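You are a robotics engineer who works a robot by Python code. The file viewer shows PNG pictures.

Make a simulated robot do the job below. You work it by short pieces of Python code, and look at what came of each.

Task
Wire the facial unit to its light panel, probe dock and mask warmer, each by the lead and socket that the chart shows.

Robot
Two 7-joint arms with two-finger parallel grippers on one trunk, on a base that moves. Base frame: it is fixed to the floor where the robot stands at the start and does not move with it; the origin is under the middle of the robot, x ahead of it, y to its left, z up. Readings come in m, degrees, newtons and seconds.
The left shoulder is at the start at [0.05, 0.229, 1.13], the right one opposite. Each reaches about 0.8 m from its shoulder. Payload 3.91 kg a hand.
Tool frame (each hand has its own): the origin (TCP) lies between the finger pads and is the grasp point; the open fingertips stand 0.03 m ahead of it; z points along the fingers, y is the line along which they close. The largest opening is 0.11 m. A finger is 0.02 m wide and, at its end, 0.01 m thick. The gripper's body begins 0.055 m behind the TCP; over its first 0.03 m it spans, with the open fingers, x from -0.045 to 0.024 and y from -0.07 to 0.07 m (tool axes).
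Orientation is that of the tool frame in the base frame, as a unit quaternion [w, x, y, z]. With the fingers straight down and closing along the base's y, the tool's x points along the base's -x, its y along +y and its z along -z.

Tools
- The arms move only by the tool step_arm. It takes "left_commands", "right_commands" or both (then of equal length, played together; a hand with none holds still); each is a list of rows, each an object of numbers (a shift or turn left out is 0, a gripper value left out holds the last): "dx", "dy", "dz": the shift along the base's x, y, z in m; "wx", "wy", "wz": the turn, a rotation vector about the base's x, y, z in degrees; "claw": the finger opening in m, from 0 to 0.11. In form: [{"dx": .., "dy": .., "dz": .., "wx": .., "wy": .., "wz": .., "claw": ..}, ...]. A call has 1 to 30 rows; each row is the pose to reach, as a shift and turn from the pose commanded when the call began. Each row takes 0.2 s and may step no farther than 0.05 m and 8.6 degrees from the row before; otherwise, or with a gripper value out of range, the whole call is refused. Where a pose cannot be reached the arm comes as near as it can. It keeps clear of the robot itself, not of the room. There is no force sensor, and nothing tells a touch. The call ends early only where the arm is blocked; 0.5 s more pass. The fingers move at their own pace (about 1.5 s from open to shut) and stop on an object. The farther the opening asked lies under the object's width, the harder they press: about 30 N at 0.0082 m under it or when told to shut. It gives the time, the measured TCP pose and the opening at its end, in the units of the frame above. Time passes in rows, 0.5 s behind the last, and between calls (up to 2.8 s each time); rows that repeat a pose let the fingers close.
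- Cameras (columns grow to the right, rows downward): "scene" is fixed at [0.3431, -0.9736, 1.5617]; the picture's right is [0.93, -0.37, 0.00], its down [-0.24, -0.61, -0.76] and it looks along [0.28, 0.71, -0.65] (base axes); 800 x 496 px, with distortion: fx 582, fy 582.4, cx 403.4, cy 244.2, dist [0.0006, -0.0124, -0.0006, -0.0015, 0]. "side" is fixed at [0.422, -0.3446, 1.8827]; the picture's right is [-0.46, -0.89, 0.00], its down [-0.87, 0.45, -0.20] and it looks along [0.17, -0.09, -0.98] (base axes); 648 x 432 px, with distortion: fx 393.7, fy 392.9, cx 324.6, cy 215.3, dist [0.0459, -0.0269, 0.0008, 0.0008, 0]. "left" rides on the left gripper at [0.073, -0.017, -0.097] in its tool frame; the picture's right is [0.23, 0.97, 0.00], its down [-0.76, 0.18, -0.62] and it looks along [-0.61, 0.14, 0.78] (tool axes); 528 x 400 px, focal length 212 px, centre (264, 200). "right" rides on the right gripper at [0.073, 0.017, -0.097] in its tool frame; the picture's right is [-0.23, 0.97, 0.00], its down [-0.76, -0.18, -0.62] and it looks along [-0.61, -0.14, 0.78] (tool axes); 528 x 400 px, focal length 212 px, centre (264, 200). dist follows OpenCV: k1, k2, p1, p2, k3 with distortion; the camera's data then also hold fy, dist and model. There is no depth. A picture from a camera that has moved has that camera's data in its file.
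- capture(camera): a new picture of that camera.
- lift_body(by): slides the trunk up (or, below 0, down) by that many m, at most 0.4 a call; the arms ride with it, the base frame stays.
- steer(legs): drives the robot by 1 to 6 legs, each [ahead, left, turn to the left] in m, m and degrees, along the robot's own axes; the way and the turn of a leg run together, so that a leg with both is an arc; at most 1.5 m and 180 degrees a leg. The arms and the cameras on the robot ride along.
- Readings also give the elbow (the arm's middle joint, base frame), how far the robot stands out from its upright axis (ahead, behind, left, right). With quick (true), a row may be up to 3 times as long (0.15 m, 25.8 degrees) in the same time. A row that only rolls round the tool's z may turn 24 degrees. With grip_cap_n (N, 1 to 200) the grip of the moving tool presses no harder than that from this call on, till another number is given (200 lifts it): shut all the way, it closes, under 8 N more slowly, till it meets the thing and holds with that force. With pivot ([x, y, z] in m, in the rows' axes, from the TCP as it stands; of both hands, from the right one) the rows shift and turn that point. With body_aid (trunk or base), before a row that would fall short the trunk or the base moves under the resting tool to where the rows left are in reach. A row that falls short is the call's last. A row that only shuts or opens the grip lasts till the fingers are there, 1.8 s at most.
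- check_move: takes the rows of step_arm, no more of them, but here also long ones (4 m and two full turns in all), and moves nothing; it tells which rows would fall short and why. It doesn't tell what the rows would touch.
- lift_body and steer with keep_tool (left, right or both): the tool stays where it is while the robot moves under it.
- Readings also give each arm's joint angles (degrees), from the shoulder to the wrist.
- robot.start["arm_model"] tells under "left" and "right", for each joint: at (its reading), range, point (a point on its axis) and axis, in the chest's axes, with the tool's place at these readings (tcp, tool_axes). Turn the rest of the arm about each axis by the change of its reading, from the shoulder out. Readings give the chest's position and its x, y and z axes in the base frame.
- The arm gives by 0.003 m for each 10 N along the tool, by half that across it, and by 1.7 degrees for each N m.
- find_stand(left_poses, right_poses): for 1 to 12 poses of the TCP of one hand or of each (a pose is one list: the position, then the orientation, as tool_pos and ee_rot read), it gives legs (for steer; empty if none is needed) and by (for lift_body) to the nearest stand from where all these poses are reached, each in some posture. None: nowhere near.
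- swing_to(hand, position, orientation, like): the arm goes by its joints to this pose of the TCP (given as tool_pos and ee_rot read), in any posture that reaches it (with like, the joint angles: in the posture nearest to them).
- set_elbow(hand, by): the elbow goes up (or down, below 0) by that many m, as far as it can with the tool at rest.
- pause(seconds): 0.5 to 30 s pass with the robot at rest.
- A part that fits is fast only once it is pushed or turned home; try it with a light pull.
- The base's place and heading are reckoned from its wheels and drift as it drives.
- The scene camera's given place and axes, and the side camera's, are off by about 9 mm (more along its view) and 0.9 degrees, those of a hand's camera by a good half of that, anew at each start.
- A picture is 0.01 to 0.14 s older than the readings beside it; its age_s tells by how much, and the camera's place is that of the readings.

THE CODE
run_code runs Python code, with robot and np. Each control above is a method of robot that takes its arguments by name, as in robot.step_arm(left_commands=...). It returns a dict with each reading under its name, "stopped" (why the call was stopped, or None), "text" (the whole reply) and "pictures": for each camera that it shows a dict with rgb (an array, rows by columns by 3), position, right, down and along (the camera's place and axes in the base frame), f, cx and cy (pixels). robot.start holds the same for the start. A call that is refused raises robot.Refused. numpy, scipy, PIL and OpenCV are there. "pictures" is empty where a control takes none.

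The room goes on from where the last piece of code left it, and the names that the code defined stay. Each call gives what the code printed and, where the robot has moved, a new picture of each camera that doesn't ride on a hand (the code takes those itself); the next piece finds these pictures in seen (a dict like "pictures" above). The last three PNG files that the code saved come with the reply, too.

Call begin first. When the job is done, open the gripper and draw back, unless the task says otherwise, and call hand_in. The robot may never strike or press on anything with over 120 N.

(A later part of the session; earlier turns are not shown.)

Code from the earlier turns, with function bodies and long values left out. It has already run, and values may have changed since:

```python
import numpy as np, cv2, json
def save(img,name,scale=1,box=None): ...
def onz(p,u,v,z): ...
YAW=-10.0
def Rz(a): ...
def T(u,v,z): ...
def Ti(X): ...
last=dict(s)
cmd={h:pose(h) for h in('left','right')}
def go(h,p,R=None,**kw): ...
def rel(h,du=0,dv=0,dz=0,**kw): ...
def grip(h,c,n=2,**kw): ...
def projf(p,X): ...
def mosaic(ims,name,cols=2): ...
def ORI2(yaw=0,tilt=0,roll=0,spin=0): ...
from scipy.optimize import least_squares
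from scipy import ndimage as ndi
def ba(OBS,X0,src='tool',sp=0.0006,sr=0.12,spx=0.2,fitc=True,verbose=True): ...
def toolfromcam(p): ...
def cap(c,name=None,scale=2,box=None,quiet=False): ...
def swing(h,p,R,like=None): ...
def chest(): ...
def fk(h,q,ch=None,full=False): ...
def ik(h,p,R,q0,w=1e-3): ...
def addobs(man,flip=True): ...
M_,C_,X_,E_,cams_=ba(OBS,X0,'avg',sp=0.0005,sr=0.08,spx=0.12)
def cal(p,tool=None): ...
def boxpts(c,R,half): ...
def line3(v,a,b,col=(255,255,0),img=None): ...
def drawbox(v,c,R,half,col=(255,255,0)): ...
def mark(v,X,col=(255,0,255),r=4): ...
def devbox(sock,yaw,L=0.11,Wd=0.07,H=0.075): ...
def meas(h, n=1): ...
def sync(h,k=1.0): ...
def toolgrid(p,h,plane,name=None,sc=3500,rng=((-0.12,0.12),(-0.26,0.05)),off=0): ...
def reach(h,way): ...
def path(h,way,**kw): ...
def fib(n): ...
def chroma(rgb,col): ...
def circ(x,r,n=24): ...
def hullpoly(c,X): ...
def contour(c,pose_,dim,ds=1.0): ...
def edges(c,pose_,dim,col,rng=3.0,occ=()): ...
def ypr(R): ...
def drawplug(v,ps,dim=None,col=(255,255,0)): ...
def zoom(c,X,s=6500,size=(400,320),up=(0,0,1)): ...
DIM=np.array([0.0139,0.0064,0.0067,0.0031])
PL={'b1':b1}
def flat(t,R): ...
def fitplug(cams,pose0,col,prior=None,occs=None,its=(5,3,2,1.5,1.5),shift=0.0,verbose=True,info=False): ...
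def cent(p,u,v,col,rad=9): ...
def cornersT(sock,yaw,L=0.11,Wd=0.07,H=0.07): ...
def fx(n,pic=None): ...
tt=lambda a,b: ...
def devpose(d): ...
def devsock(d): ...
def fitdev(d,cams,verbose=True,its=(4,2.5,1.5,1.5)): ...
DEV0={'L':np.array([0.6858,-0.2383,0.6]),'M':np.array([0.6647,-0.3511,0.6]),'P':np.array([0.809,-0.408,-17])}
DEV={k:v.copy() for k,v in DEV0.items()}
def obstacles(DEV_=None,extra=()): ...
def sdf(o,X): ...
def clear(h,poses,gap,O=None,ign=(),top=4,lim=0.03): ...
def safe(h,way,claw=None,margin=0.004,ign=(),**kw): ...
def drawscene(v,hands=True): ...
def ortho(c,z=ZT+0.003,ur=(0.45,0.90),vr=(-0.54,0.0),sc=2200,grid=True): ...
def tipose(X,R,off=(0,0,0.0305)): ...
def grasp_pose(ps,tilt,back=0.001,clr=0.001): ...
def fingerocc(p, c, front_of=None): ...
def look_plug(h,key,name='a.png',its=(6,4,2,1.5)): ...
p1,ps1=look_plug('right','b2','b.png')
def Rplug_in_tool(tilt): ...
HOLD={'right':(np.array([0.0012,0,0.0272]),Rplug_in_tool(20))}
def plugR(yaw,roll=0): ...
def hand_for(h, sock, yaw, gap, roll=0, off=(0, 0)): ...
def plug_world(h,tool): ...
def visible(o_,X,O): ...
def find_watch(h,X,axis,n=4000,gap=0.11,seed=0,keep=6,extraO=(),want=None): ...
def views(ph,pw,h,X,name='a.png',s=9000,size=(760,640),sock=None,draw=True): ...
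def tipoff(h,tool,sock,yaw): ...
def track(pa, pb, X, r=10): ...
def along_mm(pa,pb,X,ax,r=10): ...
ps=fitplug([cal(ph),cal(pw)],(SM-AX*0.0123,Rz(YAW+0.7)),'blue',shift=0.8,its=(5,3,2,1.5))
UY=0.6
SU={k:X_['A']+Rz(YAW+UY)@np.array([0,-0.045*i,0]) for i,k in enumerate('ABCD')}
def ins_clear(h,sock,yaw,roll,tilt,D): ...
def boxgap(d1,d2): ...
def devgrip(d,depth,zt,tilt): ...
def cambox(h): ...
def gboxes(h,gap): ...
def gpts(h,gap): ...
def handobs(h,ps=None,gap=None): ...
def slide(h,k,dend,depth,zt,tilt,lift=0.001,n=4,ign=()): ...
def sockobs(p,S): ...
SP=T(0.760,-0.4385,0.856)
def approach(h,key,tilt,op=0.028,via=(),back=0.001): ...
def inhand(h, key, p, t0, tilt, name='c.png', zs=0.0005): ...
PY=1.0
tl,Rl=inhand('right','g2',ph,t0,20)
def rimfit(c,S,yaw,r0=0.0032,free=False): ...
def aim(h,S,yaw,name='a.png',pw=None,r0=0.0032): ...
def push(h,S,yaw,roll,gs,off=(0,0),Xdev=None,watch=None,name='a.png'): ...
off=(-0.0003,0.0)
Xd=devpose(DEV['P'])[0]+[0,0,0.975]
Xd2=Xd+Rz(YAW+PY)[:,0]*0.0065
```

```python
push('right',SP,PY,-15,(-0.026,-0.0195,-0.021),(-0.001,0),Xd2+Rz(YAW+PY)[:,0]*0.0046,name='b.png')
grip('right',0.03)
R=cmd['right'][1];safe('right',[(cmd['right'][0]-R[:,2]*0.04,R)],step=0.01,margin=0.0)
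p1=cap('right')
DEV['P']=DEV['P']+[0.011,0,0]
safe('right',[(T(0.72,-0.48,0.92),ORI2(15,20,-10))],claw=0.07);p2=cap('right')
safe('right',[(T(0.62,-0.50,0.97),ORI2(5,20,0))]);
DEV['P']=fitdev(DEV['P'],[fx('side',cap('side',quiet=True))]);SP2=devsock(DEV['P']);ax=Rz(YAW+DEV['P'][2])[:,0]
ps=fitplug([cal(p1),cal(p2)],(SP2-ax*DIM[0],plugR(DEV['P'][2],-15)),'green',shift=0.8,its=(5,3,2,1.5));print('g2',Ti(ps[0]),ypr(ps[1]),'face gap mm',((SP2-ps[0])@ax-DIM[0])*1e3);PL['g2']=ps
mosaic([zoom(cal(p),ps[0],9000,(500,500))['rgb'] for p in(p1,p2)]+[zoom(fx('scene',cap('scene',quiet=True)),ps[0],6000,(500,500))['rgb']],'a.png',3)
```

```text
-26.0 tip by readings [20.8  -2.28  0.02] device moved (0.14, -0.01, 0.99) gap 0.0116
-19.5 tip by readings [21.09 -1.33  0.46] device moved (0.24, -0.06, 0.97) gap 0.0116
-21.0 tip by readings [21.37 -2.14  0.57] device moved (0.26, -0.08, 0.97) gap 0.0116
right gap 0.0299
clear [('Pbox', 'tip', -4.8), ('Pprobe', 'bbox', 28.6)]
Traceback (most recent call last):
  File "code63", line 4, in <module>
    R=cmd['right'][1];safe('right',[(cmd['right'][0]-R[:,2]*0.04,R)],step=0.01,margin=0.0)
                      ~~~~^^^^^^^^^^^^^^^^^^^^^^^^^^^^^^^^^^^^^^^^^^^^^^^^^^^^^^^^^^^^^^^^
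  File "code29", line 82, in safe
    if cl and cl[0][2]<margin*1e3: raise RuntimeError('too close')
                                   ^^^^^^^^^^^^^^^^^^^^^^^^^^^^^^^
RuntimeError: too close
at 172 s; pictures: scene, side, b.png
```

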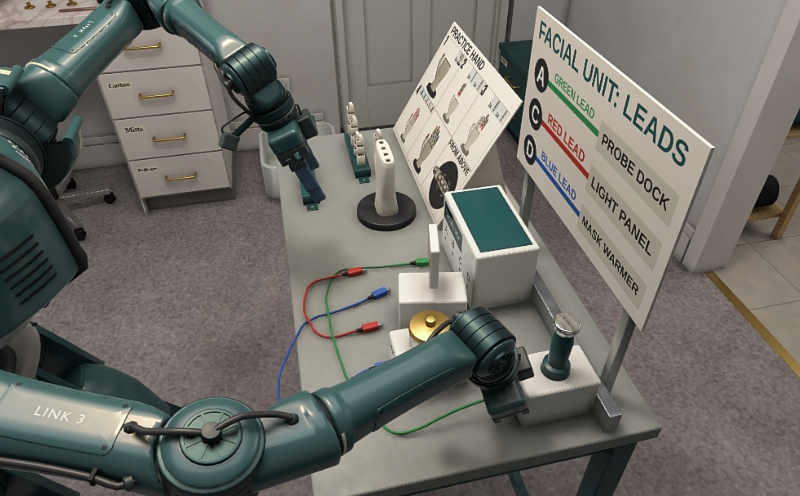

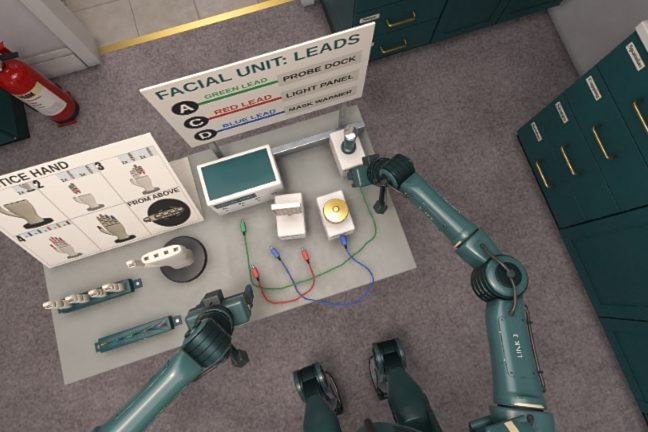

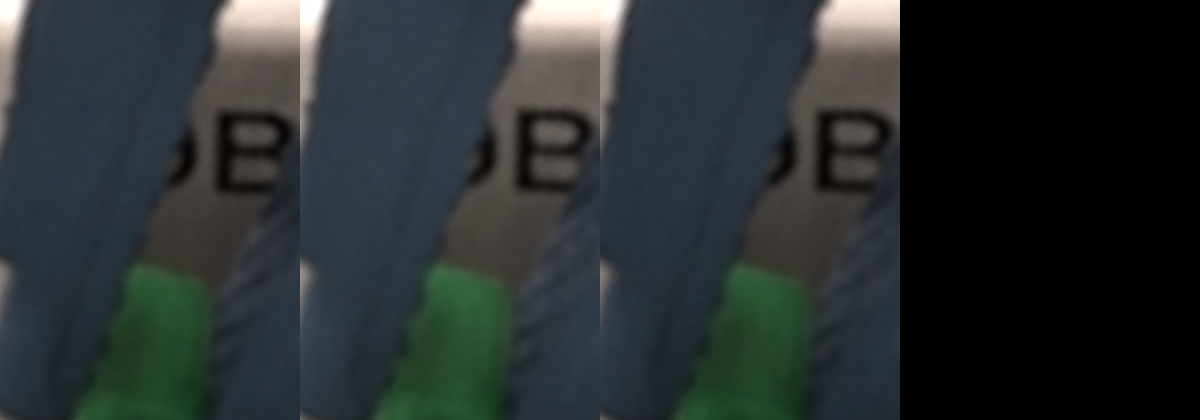

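```python
DEV['P']=DEV['P']+[0.0113,-0.001,0]
R=cmd['right'][1];safe('right',[(cmd['right'][0]-R[:,2]*0.04,R)],step=0.01,margin=0.0)
p1=cap('right')
safe('right',[(T(0.72,-0.48,0.92),ORI2(15,20,-10))],claw=0.07);p2=cap('right')
safe('right',[(T(0.62,-0.50,0.97),ORI2(5,20,0))]);
DEV['P']=fitdev(DEV['P'],[fx('side',cap('side',quiet=True))]);SP2=devsock(DEV['P']);ax=Rz(YAW+DEV['P'][2])[:,0]
ps=fitplug([cal(p1),cal(p2)],(SP2-ax*DIM[0],plugR(DEV['P'][2],-15)),'green',shift=0.8,its=(5,3,2,1.5));print('g2',Ti(ps[0]),ypr(ps[1]),'face gap mm',((SP2-ps[0])@ax-DIM[0])*1e3);PL['g2']=ps
mosaic([zoom(cal(p),ps[0],9000,(500,500))['rgb'] for p in(p1,p2)]+[zoom(fx('scene',cap('scene',quiet=True)),ps[0],6000,(500,500))['rgb']],'a.png',3)
```

```text
clear [('Pbox', 'tip', 6.5)]
right uvz [ 0.7343 -0.4557  0.9169] err mm [-0.   0.5 -0.5] deg [ 0.16 -0.27  0.13] gap 0.0299 q [80.8, 28.1, -83.3, 56.7, -94.1, 62.7, -151.3] elb [ 0.398 -0.628  1.107] chz 1.1489
pic 110 right
clear [('Pbox', 'tip', 19.8), ('Pbox', 'tip', 22.6), ('Mbox', 'tip', 25.6)]
right uvz [ 0.7193 -0.4811  0.9214] err mm [-0.7 -1.1  1.4] deg [ 0.38 -0.14 -0.15] gap 0.07 q [81.1, 31.6, -82.9, 58.7, -91.8, 66.2, -167.9] elb [ 0.389 -0.647  1.108] chz 1.1489
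pic 111 right
clear []
right uvz [ 0.6213 -0.5019  0.9691] err mm [ 1.3 -1.9 -0.9] deg [ 0.24 -0.27 -0.09] gap 0.07 q [89.3, 47.9, -89.1, 95.5, -104.2, 75.4, -135.8] elb [ 0.34  -0.719  1.147] chz 1.1487
dev [ 0.8263 -0.4382  1.4826] n [88] med 0.08
fit green n [77, 68] med px 0.175 sd [2.26 0.57 2.08 1.98 2.19 0.74] shift [[-0.2, 0.0], [0.3, 0.0]]
g2 [ 0.7557 -0.4395  0.8568] [ 1.6  1.1 17.1] face gap mm 1.777365593149536
at 175 s; pictures: scene, side, a.png
```

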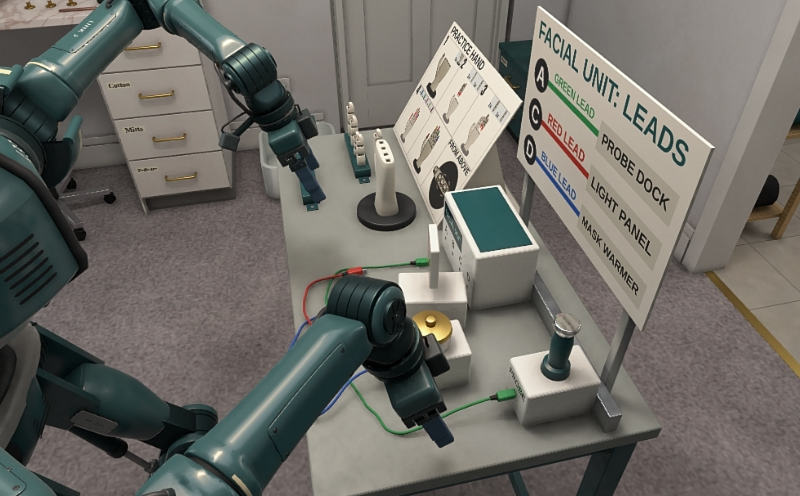

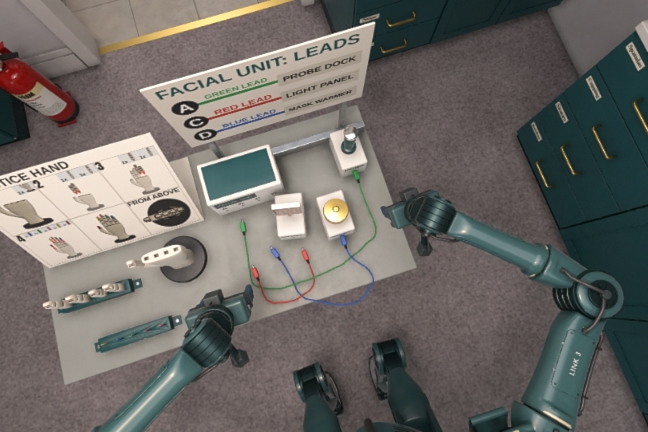

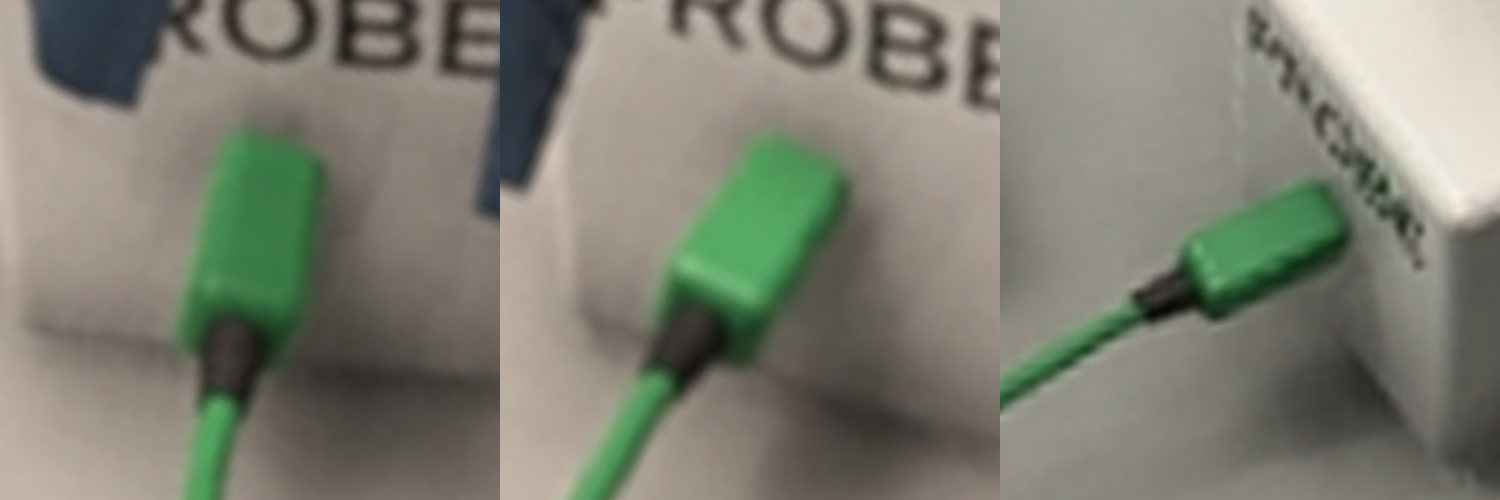

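```python
def gripsearch(h,k,d0,d1,D0,n=4):
    res=[]
    for tilt in(20,25,30,35):
        for depth in(0.018,0.024,0.03):
            for zt in(0.858,0.865):
                cl=[]
                for f in(0,.5,1):
                    D=dict(D0);D[k]=np.array(d0)+(np.array(d1)-d0)*f
                    cl+=clear(h,[devgrip(D[k],depth,zt,tilt)],0.086 if f in(0,1) else 0.072,obstacles(D),ign=(k+'box',),top=2,lim=1)
                cl.sort(key=lambda a:a[2]);res.append((cl[0][2],tilt,depth,zt,cl[:2]))
    for r in sorted(res,key=lambda a:-a[0])[:n]: print(r)
    print()
L1=np.array([0.711,-0.224,0.6]);M1=np.array([0.667,-0.373,0.6]);L2=np.array([0.685,-0.273,-9])
gripsearch('left','L',DEV['L'],L1,DEV,8)
D=dict(DEV);D['L']=L1;gripsearch('right','M',DEV['M'],M1,D,8)
D['M']=M1;gripsearch('left','L',L1,L2,D,8)
D['L']=L2;print(boxgap(L2,M1),np.linalg.norm(L2[:2]-DEV0['L'][:2]))
for k,rl in(('D',30),('D',38),('C',0),('C',10),('A',0),('A',-10)): print('   ',k,rl,ins_clear('left',SU[k],UY,rl,25,D))
```

```text
(27.9, 35, 0.018, 0.858, [('Mbox', 'finger', 27.9), ('table', 'tip', 31.6)])
(27.9, 35, 0.018, 0.865, [('Mbox', 'finger', 27.9), ('Lpanel', 'tip', 28.2)])
(27.5, 30, 0.018, 0.865, [('Mbox', 'finger', 27.5), ('Lpanel', 'tip', 27.8)])
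(27.4, 30, 0.018, 0.858, [('Mbox', 'finger', 27.4), ('Lpanel', 'finger', 31.2)])
(26.7, 35, 0.024, 0.858, [('Mbox', 'finger', 26.7), ('Lpanel', 'tip', 27.3)])
(25.2, 30, 0.024, 0.858, [('Lpanel', 'finger', 25.2), ('Lpanel', 'finger', 25.9)])
(24.9, 25, 0.018, 0.858, [('Lpanel', 'bbox', 24.9), ('Lpanel', 'bbox', 24.9)])
(24.9, 25, 0.018, 0.865, [('Lpanel', 'bbox', 24.9), ('Lpanel', 'bbox', 24.9)])

(21.6, 35, 0.018, 0.858, [('Mpot', 'finger', 21.6), ('Mpot', 'bbox', 24.3)])
(19.9, 35, 0.018, 0.865, [('Mpot', 'tip', 19.9), ('Mpot', 'tip', 24.6)])
(19.8, 30, 0.018, 0.858, [('Mpot', 'finger', 19.8), ('Mpot', 'bbox', 20.2)])
(19.1, 30, 0.018, 0.865, [('Mpot', 'tip', 19.1), ('Mpot', 'tip', 23.9)])
(17.6, 25, 0.018, 0.865, [('Mpot', 'finger', 17.6), ('Mpot', 'finger', 22.8)])
(17.4, 35, 0.024, 0.858, [('Mpot', 'finger', 17.4), ('Mpot', 'bbox', 20.8)])
(16.6, 25, 0.018, 0.858, [('Mpot', 'bbox', 16.6), ('Mpot', 'bbox', 16.6)])
(16.3, 35, 0.024, 0.865, [('Mpot', 'tip', 16.3), ('Mpot', 'tip', 21.3)])

(13.5, 35, 0.018, 0.865, [('Mbox', 'finger', 13.5), ('Mpot', 'finger', 24.3)])
(13.4, 35, 0.018, 0.858, [('Mbox', 'finger', 13.4), ('Mpot', 'finger', 24.7)])
(13.1, 30, 0.018, 0.865, [('Mbox', 'finger', 13.1), ('Mpot', 'finger', 22.7)])
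(13.0, 30, 0.018, 0.858, [('Mbox', 'finger', 13.0), ('Mpot', 'finger', 23.1)])
(12.7, 25, 0.018, 0.865, [('Mbox', 'finger', 12.7), ('Mpot', 'finger', 21.1)])
(12.6, 25, 0.018, 0.858, [('Mbox', 'finger', 12.6), ('Mpot', 'finger', 21.6)])
(12.5, 35, 0.024, 0.865, [('Mbox', 'finger', 12.5), ('Mpot', 'finger', 20.4)])
(12.4, 35, 0.024, 0.858, [('Mbox', 'finger', 12.4), ('Mpot', 'finger', 20.9)])

0.02293703233697214 0.03356915092092015
    D 30 ([('Lpanel', 'body', 2.0), ('Lpanel', 'body', 4.3)], [('unit', 'tip', 2.3)])
    D 38 ([('Lbox', 'tip', 11.8), ('Lbox', 'tip', 12.8)], [('unit', 'tip', 2.3)])
    C 0 ([('Lpanel', 'body', 7.0), ('Lpanel', 'body', 7.0)], [('unit', 'tip', 2.7)])
    C 10 ([('Lpanel', 'body', 19.0), ('Lpanel', 'body', 21.2)], [('unit', 'tip', 2.7)])
    A 0 ([('table', 'tip', 29.6), ('table', 'tip', 29.6)], [('unit', 'tip', 3.7)])
    A -10 ([('table', 'tip', 26.1), ('table', 'tip', 26.8)], [('unit', 'tip', 3.7)])
at 175 s; pictures: none, as the robot has not moved
```

```python
def movedev(h,k,dend,depth,zt,tilt,via=(),out=0.06):
    G=devgrip(DEV[k],depth,zt,tilt);up=-G[1][:,2]
    if abs(last[h+'_finger_gap']-0.088)>0.002: grip(h,0.088)
    safe(h,list(via)+[(G[0]+up*0.07,G[1])],quiet=True)
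    safe(h,[(G[0]+up*0.035,G[1])],step=0.015,quiet=True);sync(h)
    safe(h,[G],step=0.008,quiet=True)
    slide(h,k,dend,depth,zt,tilt)
    grip(h,0.088)
    R=cmd[h][1];safe(h,[(cmd[h][0]-R[:,2]*out,R)],step=0.015,quiet=True)
movedev('right','M',M1,0.022,0.862,28)
safe('right',[(T(0.56,-0.50,1.0),ORI2(0,20)),(T(0.56,-0.60,1.02),ORI2(-10,15))],quiet=True)
movedev('left','L',L1,0.024,0.86,28,via=[(T(0.56,-0.18,1.0),ORI2(0,25))])
pl=cap('left')
safe('left',[(T(0.56,-0.20,0.93),ORI2(0,22))],quiet=True);pl2=cap('left')
sdp=cap('side',quiet=True)
for k in 'ML': DEV[k]=fitdev(DEV[k],[fx('side',sdp)])
mosaic([pl['rgb'][::-1,::-1],pl2['rgb'][::-1,::-1]],'b.png')
save(ortho(fx('side',sdp),ur=(0.42,0.90),vr=(-0.54,0.0)),'a.png')
```

```text
right gap 0.0877
clear [('Mpot', 'tip', 14.3)]
clear [('Mbox', 'tip', 8.8), ('Mpot', 'tip', 26.6)]
sync right [ 2.5 -1.2  0.3] [0.28 0.04 0.01]
clear [('Mbox', 'tip', 7.9), ('Mpot', 'bbox', 20.4), ('Mknob', 'bbox', 25.4)]
right gap 0.072
right uvz [ 0.6164 -0.3712  0.8883] err mm [-3.3  2.3 -1.6] deg [ 0.28 -0.07  0.72] gap 0.072 q [81.2, 30.0, -95.1, 95.6, -125.4, 70.6, -108.1] elb [ 0.391 -0.635  1.106] chz 1.1487
right gap 0.0879
clear [('Mbox', 'tip', 8.9), ('Mpot', 'tip', 22.8)]
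clear [('Mbox', 'tip', 27.9), ('Mpot', 'tip', 29.1)]
clear []
clear [('Lbox', 'tip', 9.7)]
sync left [-1.5  0.2 -2.8] [-0.21 -0.06 -0.07]
clear [('Lbox', 'tip', 9.6), ('Lpanel', 'bbox', 24.0)]
left gap 0.0721
left uvz [ 0.6647 -0.2262  0.8883] err mm [-1.  -1.7  0.4] deg [-0.23 -0.04 -0.6 ] gap 0.0721 q [96.8, 12.4, -117.8, 77.5, -106.7, 55.2, -104.1] elb [0.423 0.007 1.174] chz 1.1466
left gap 0.0879
clear [('Lbox', 'tip', 8.9), ('Lpanel', 'tip', 25.6)]
pic 116 left
clear [('Lbox', 'tip', 24.8)]
pic 117 left
dev [ 0.6663 -0.3702  1.5556] n [91] med 0.15
dev [ 0.7108 -0.2255  0.0929] n [86] med 0.17
at 199 s; pictures: scene, side, b.png, a.png
```

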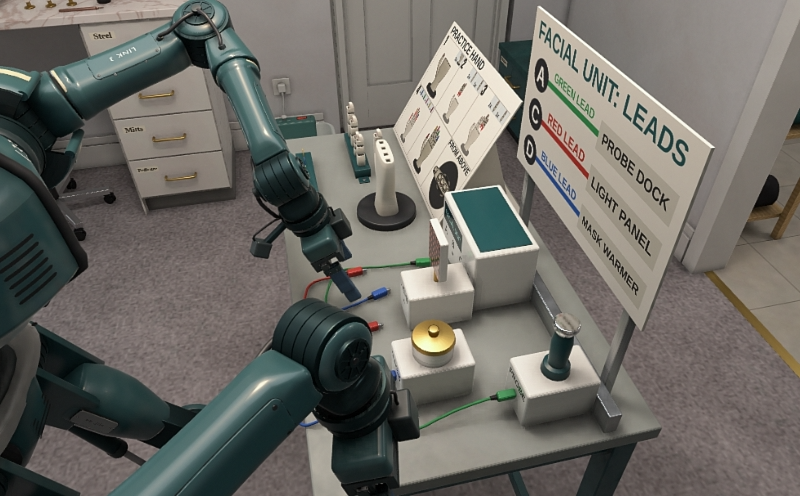

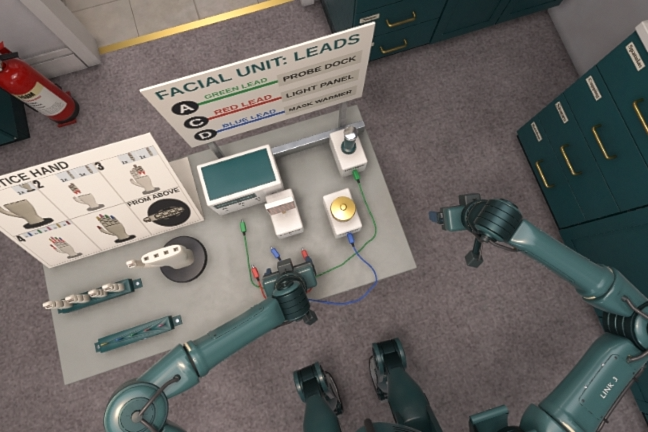

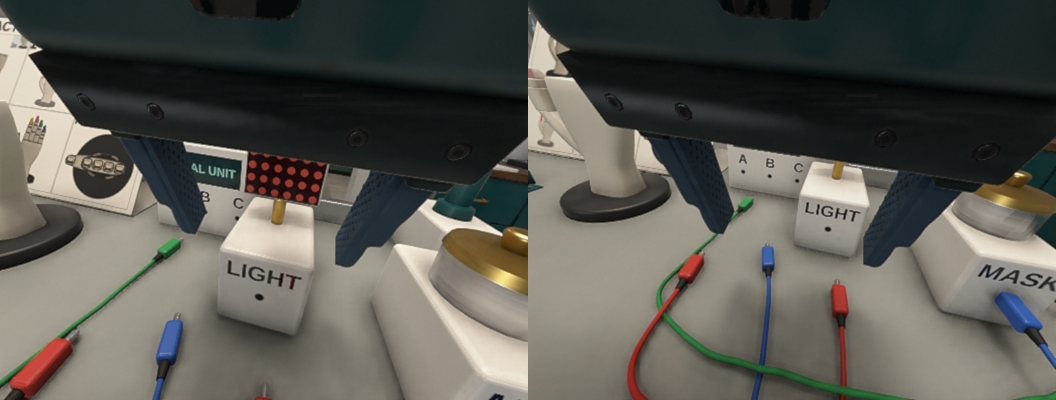

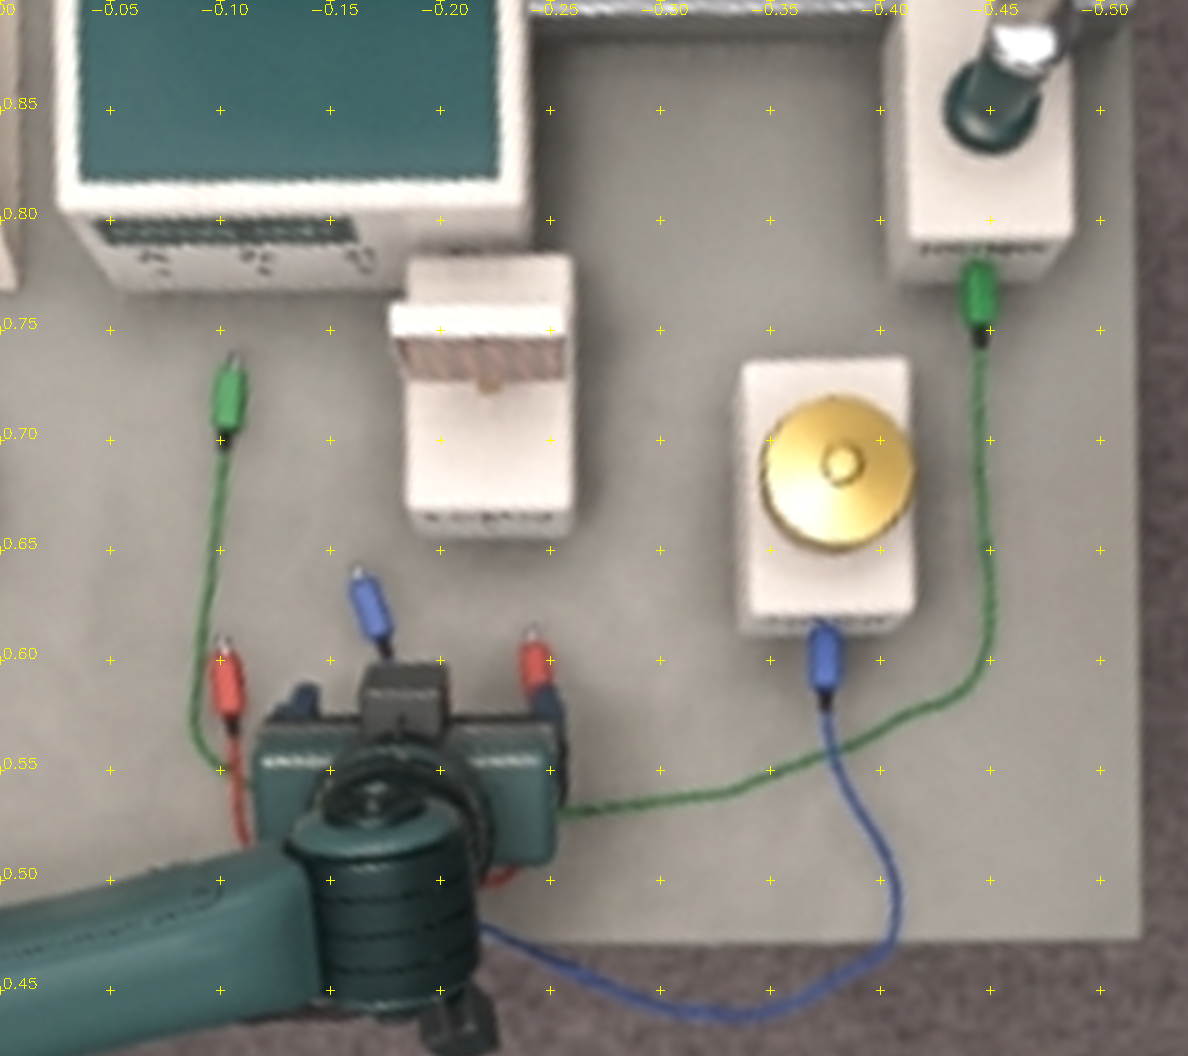

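```python
safe('right',[(T(0.46,-0.62,0.98),ORI2(-15,20))],quiet=True)
ob=[o for o in (sockobs(q,devsock(DEV['L'])) for q in(pl,pl2)) if o];print([Ti(onz(*o,0.856)) for o in ob],Ti(devsock(DEV['L'])))
SL=(np.sum([onz(*o,0.856) for o in ob],0)+devsock(DEV['L']))/(len(ob)+1);print(Ti(SL))
p0,ps0,G=approach('left','r2',20)
```

```text
clear []
[array([ 0.6551, -0.2252,  0.856 ]), array([ 0.655 , -0.2267,  0.856 ])] [ 0.6558 -0.2256  0.856 ]
[ 0.6553 -0.2258  0.856 ]
left gap 0.0286
clear [('table', 'tip', 25.8)]
sync left [1.4 1.  3.5] [ 0.23 -0.28 -0.13]
fit red n [95] med px 0.111 sd [0.3  0.07 0.23 0.87 0.92 0.54] shift [[0.0, 0.0]]
r2 [ 0.5936 -0.2432  0.8268] [5.8 0.4 0.4] in tool mm [11.2 -0.6 54.7]
clear []
sync left [-0.8 -0.3 -0.9] [-0.37 -0.23  0.18]
clear []
left uvz [ 0.583  -0.2458  0.853 ] err mm [-1.2 -1.6 -0.4] deg [-0.29  0.27  0.32] gap 0.0286 q [94.8, 11.2, -118.2, 87.6, -105.7, 61.1, -89.7] elb [ 0.428 -0.002  1.166] chz 1.1489
fit red n [98] med px 0.198 sd [0.34 0.07 0.23 0.86 0.86 0.5 ] shift [[0.0, 0.0]]
r2 [ 0.5921 -0.2438  0.8268] [5.9 0.3 0.4] in tool mm [ 0.8  0.2 27.5]
want in tool [ 0.232  -0.     28.2136]
at 205 s; pictures: scene, side, a.png, b.png
```

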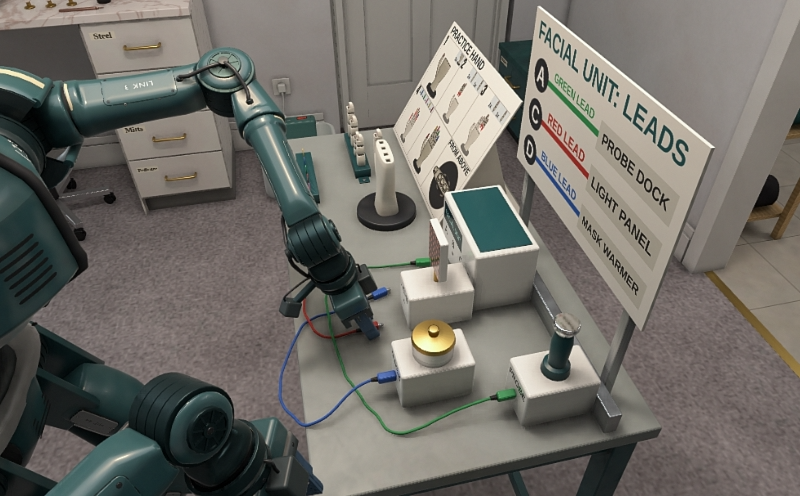

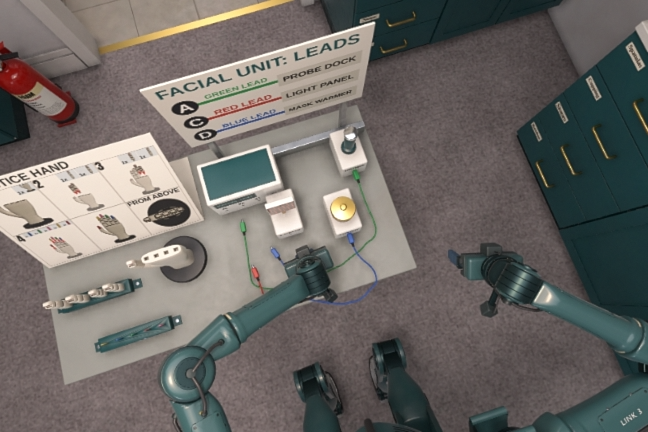

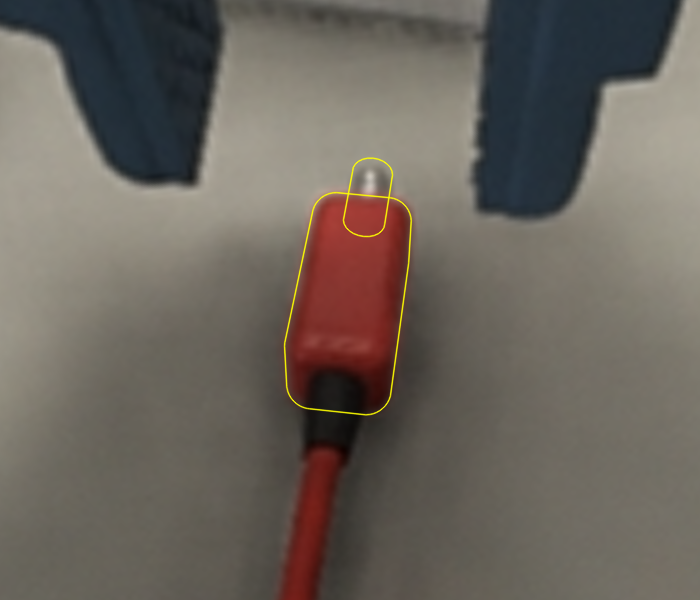

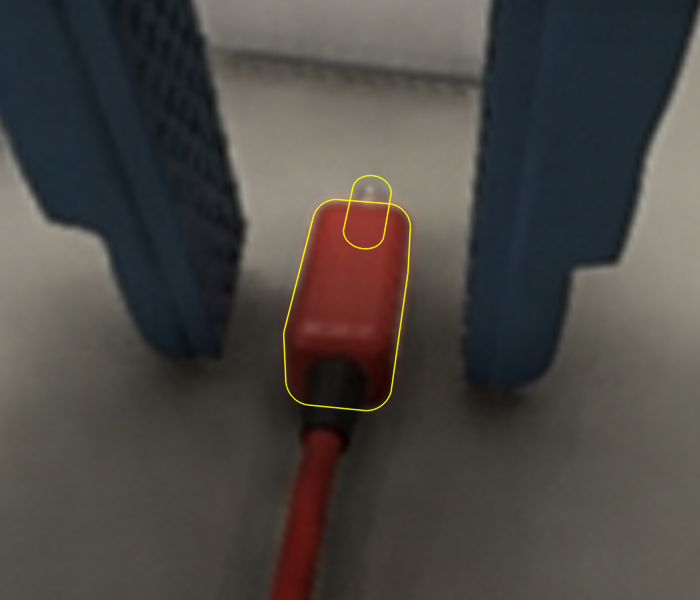

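```python
h='left';t0=p0['avg'][1].T@(ps0[0]-p0['avg'][0]);t0[1]=0
grip(h,0.0);rel(h,dz=0.02,step=0.008,quiet=True)
HOLD[h]=(t0,Rplug_in_tool(20));LY=0.2
safe(h,[hand_for(h,SL,LY,0.016)],step=0.01,astep=4);sync(h)
ph=cap(h);tl,Rl=inhand(h,'r2',ph,t0,20);HOLD[h]=(tl,Rplug_in_tool(20))
aim(h,SL,LY,'b.png')
go(h,*hand_for(h,SL,LY,0.009),step=0.004,hold=2)
ph,d=aim(h,SL,LY)
```

```text
left gap 0.012
clear [('table', 'tip', 22.9), ('Lbox', 'tip', 28.5)]
left uvz [ 0.6068 -0.2249  0.88  ] err mm [-0.5  1.2 -2.2] deg [-0.2   0.34  0.22] gap 0.012 q [97.2, 15.2, -116.5, 86.4, -101.8, 60.1, -102.2] elb [0.421 0.022 1.179] chz 1.1489
sync left [-0.4  0.3 -1.8] [-0.2   0.34  0.18]
pic 124 left
fit red n [99] med px 0.214 sd [0.57 0.09 0.48 0.42 0.84 0.27] shift [[0.0, 0.0]]
in hand [ 0.6634  0.5751 27.4581] [-0.0591 -0.1354  0.0739]
tip rel. seen socket (along,left,up) [-16.45  -0.02  -0.35] rim n 26 | by readings [-16.45   0.84  -1.87] | by cmd [-16.45   0.84  -1.87]
left uvz [ 0.6145 -0.2278  0.8827] err mm [ 0.3 -1.2  0.7] deg [ 0.21 -0.32  0.17] gap 0.012 q [97.1, 14.3, -116.4, 84.6, -101.8, 60.2, -103.0] elb [0.421 0.018 1.176] chz 1.1489
tip rel. seen socket (along,left,up) [-8.39 -1.96  0.8 ] rim n 34 | by readings [-8.39 -0.97  0.41] | by cmd [-9.  0.  0.]
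at 209 s; pictures: scene, side, c.png, b.png, a.png
```

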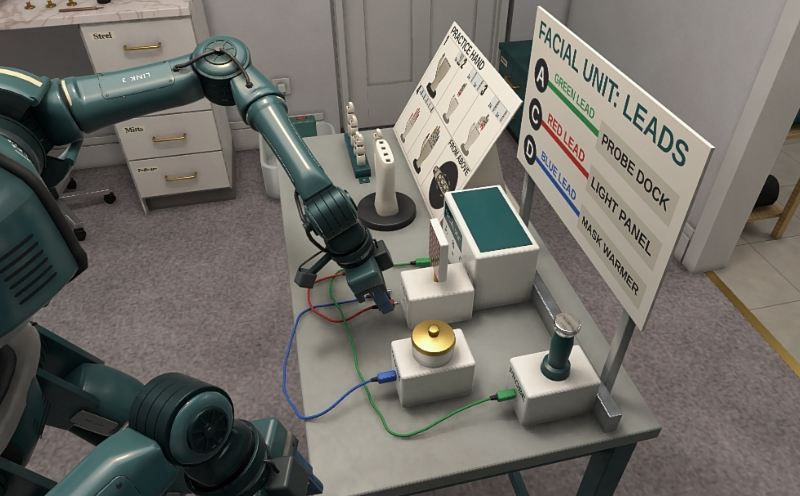

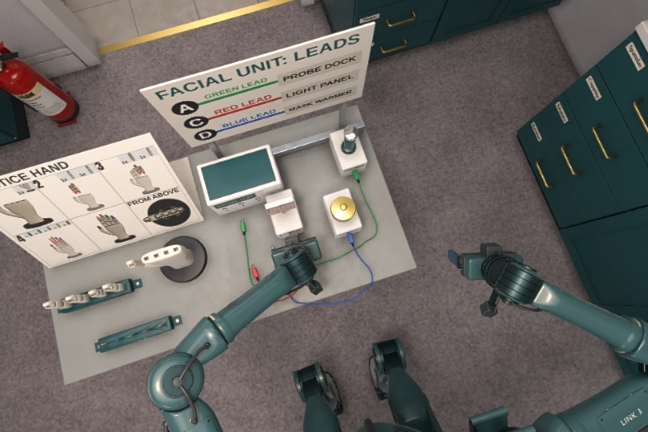

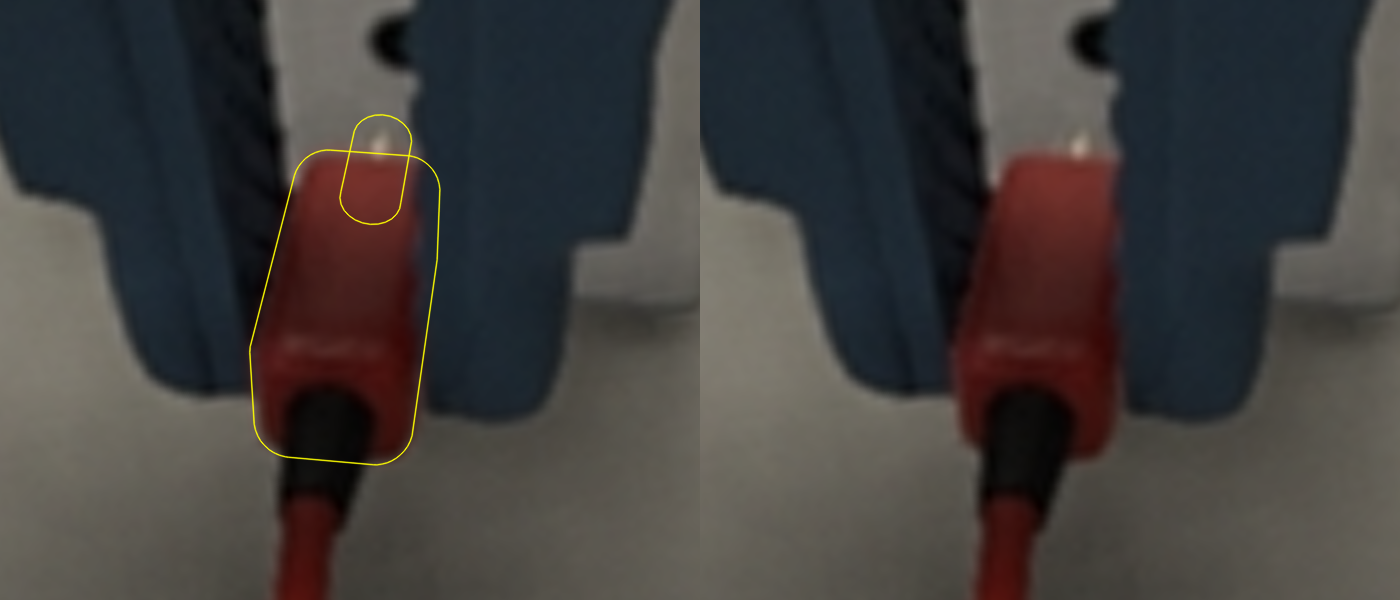

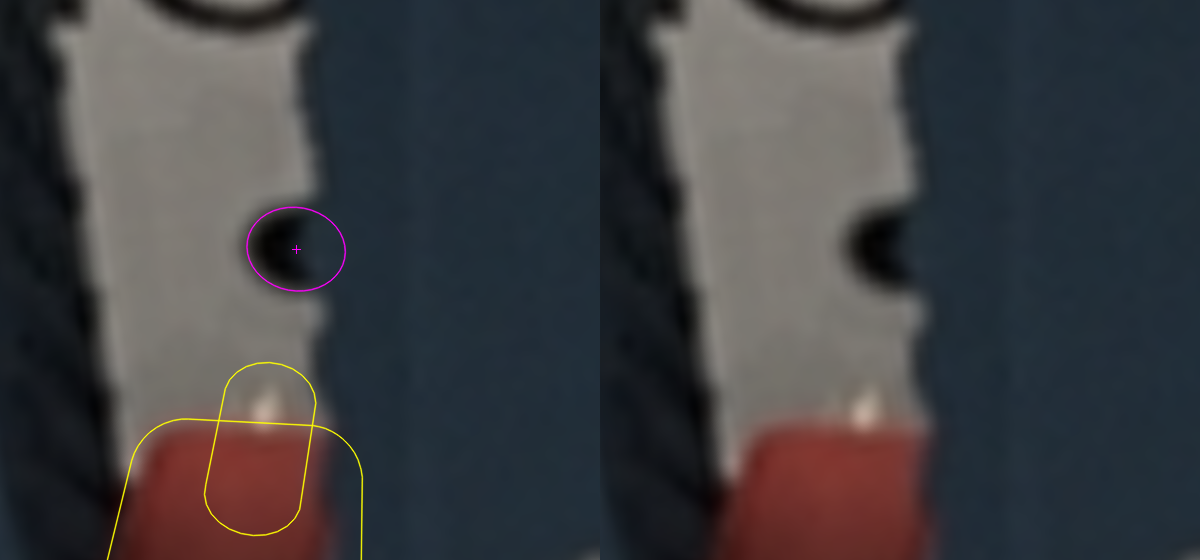

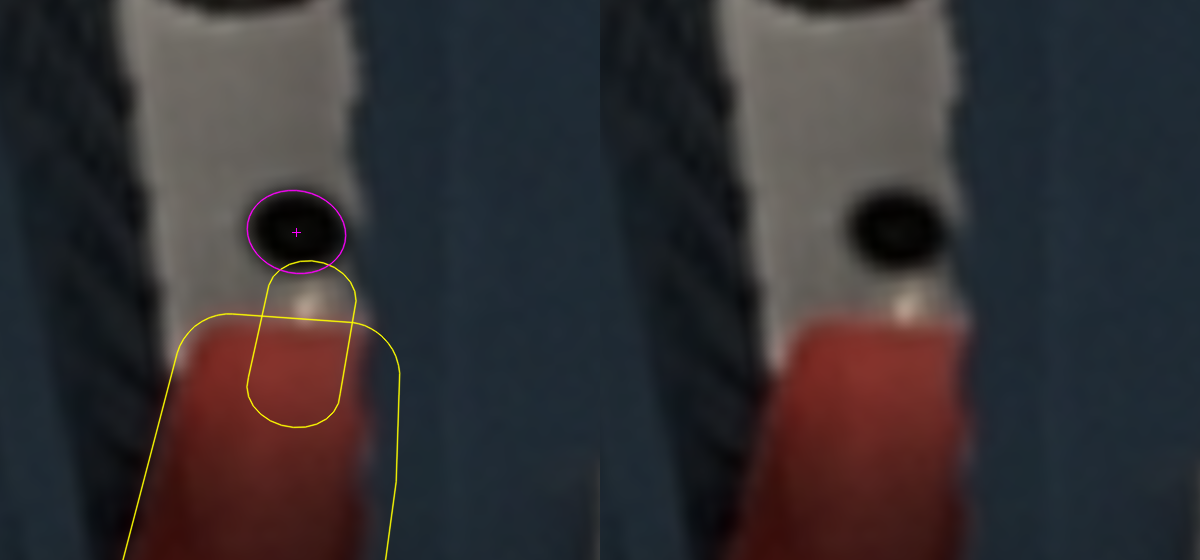

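```python
tl[1]=0.0002;HOLD[h]=(tl,Rplug_in_tool(20))
off=np.array([0.0016,-0.0005])
go(h,*hand_for(h,SL,LY,0.007,0,off),step=0.004,hold=2,quiet=True)
ph,d=aim(h,SL,LY,'b.png')
off=off-0.7*d[1:]*1e-3
go(h,*hand_for(h,SL,LY,0.005,0,off),step=0.004,hold=2,quiet=True)
ph,d=aim(h,SL,LY,'a.png');print(off)
```

```text
tip rel. seen socket (along,left,up) [-7.13 -0.66  0.65] rim n 30 | by readings [-7.13  0.32  0.24] | by cmd [-7.   1.6 -0.5]
tip rel. seen socket (along,left,up) [-2.89 -1.06 -2.68] rim n 14 | by readings [-2.89  0.65  0.27] | by cmd [-5.    2.06 -0.96]
[ 0.0021 -0.001 ]
at 211 s; pictures: scene, side, b.png, a.png
```

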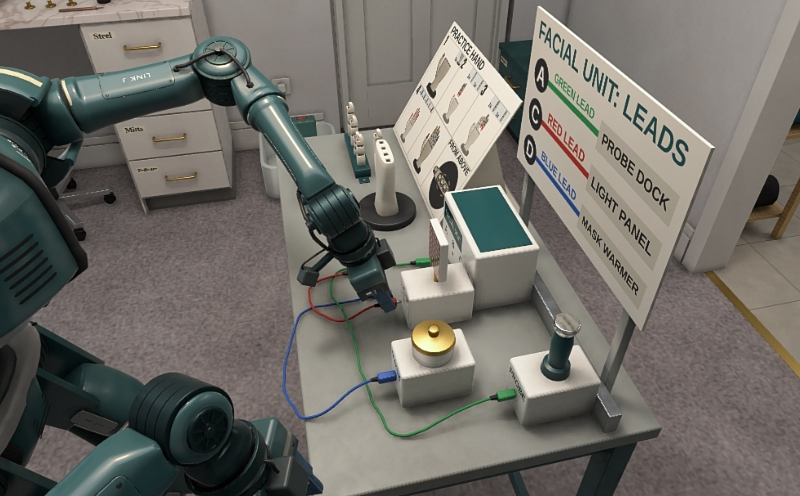

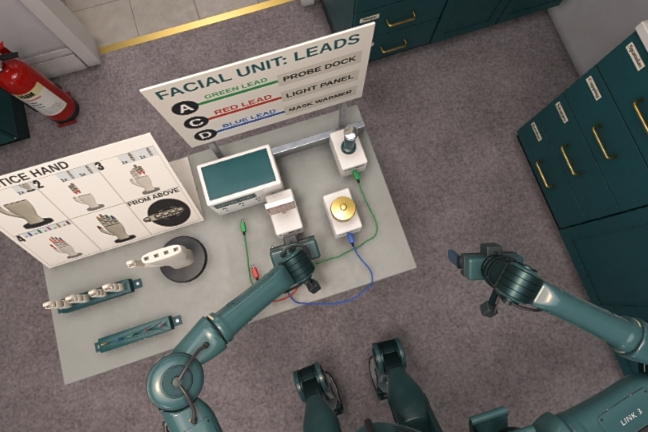

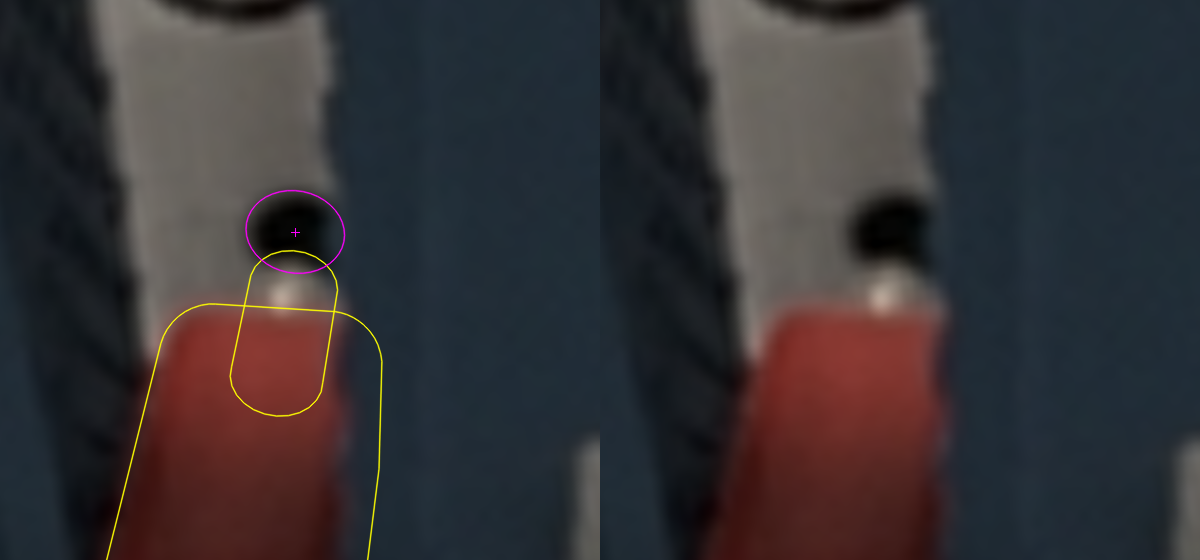

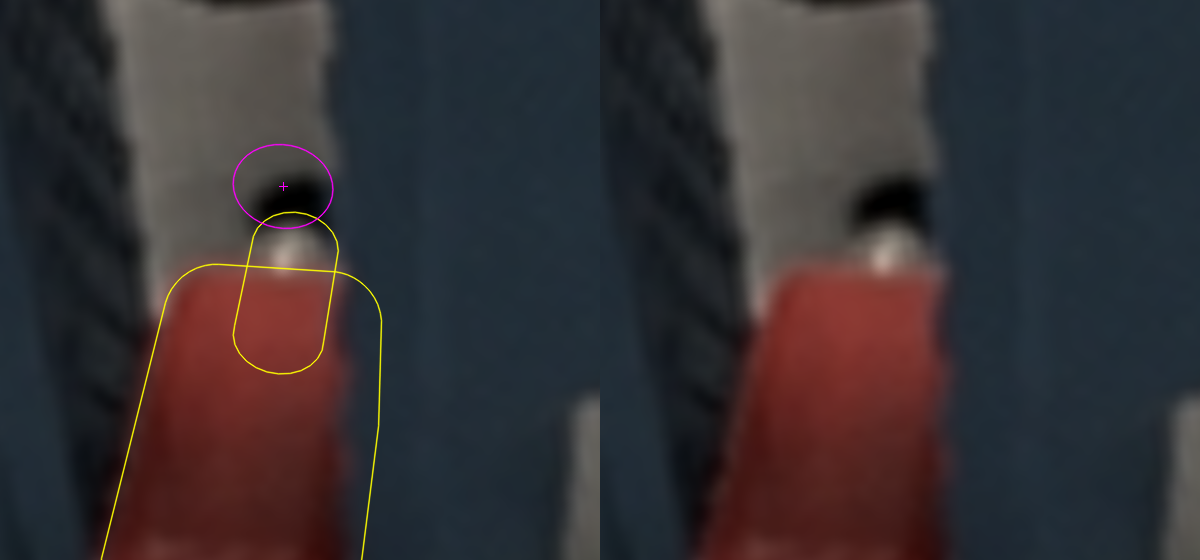

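```python
off=np.array([0.0019,-0.0009]);Xd=devpose(DEV['L'])[0]+Rz(YAW)@[0,-0.033,0]+[0,0,0.995]
push(h,SL,LY,0,(0.001,-0.002,-0.005,-0.008,-0.010,-0.012,-0.014,-0.016),off,Xd)
```

```text
1.0 tip by readings [-1.76  0.7   0.06] device moved (0.01, -0.0, 1.0) gap 0.012
-2.0 tip by readings [ 1.12  1.02 -0.22] device moved (0.02, 0.01, 1.0) gap 0.012
-5.0 tip by readings [3.68 0.39 0.07] device moved (0.01, 0.03, 1.0) gap 0.012
-8.0 tip by readings [ 5.23  0.66 -0.59] device moved (0.57, 0.04, 0.96) gap 0.012
-10.0 tip by readings [7.79 0.86 0.07] device moved (1.85, -0.12, 0.87) gap 0.012
-12.0 tip by readings [ 7.02  0.07 -0.34] device moved (2.36, -0.19, 0.85) gap 0.012
-14.0 tip by readings [10.34 -0.25 -0.24] device moved (2.39, -0.17, 0.85) gap 0.012
-16.0 tip by readings [12.51  0.6  -0.73] device moved (2.43, -0.15, 0.85) gap 0.012
at 216 s; pictures: scene, side, a.png
```

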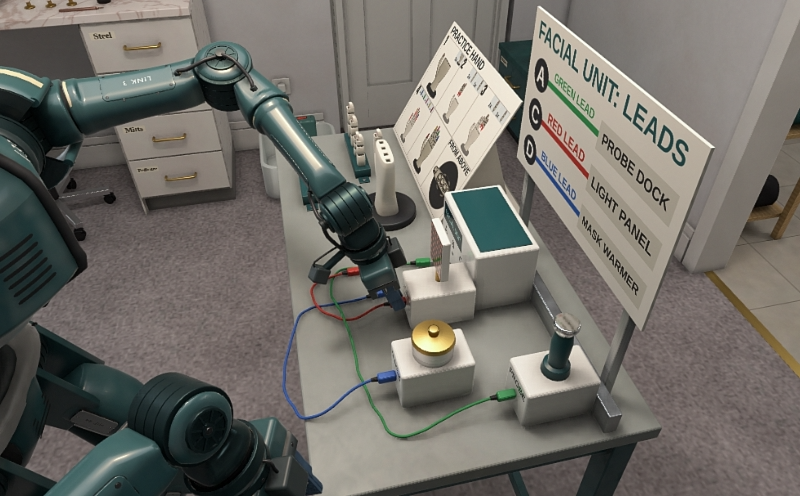

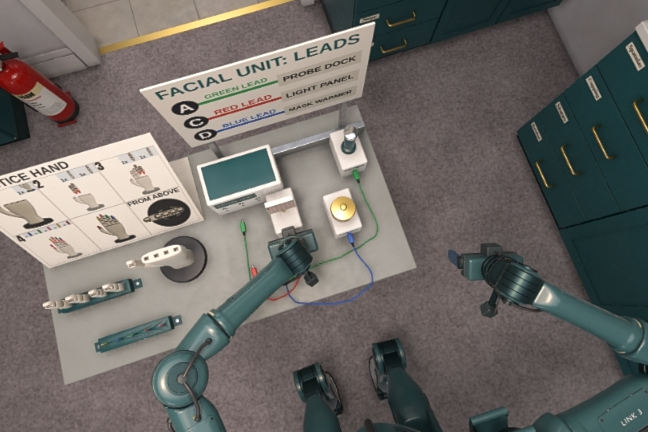

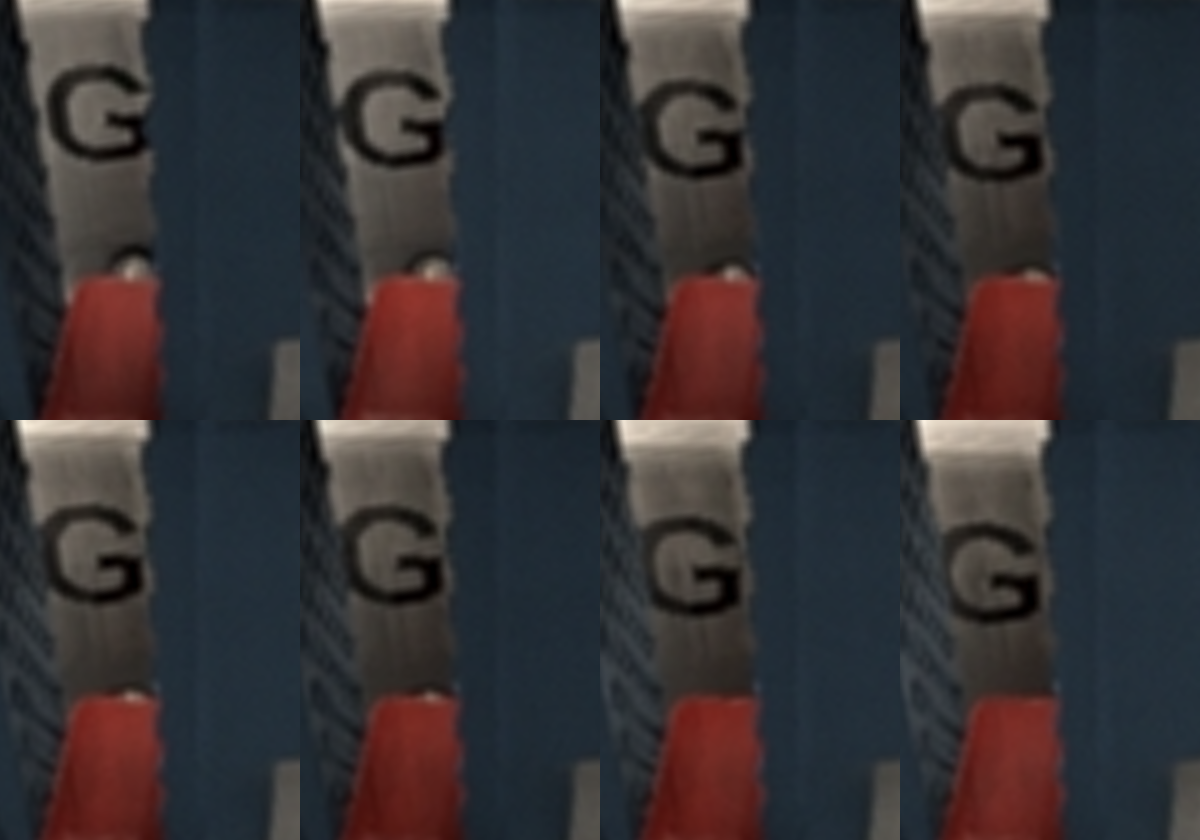

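```python
push(h,SL,LY,0,(-0.0175,-0.019,-0.0108,-0.0122),off,Xd+T(0.0024,0,0),name='b.png')
DEV['L']=DEV['L']+[0.0024,0,0]
grip(h,0.03)
R=cmd[h][1];safe(h,[(cmd[h][0]-R[:,2]*0.045,R)],step=0.01,margin=0.0)
p1=cap(h)
mosaic([zoom(cal(p1),SL,9000,(500,500))['rgb'],zoom(fx('scene',cap('scene',quiet=True)),SL,6000,(500,500))['rgb']],'a.png',2)
```

```text
-17.5 tip by readings [12.3   0.38 -0.24] device moved (0.01, 0.02, 1.0) gap 0.012
-19.0 tip by readings [13.03 -0.72  0.44] device moved (0.18, 0.15, 0.99) gap 0.012
-10.8 tip by readings [12.66 -0.95  0.69] device moved (0.18, 0.16, 0.99) gap 0.012
-12.2 tip by readings [12.59 -0.48  0.23] device moved (0.21, 0.17, 0.99) gap 0.012
left gap 0.03
clear [('Lbox', 'tip', 5.4)]
left uvz [ 0.6199 -0.2246  0.9239] err mm [-0.  -0.3  0.5] deg [ 0.17 -0.21 -0.31] gap 0.03 q [100.7, 15.8, -113.6, 85.5, -98.1, 63.6, -106.5] elb [0.42  0.026 1.198] chz 1.1493
pic 155 left
at 222 s; pictures: scene, side, b.png, a.png
```

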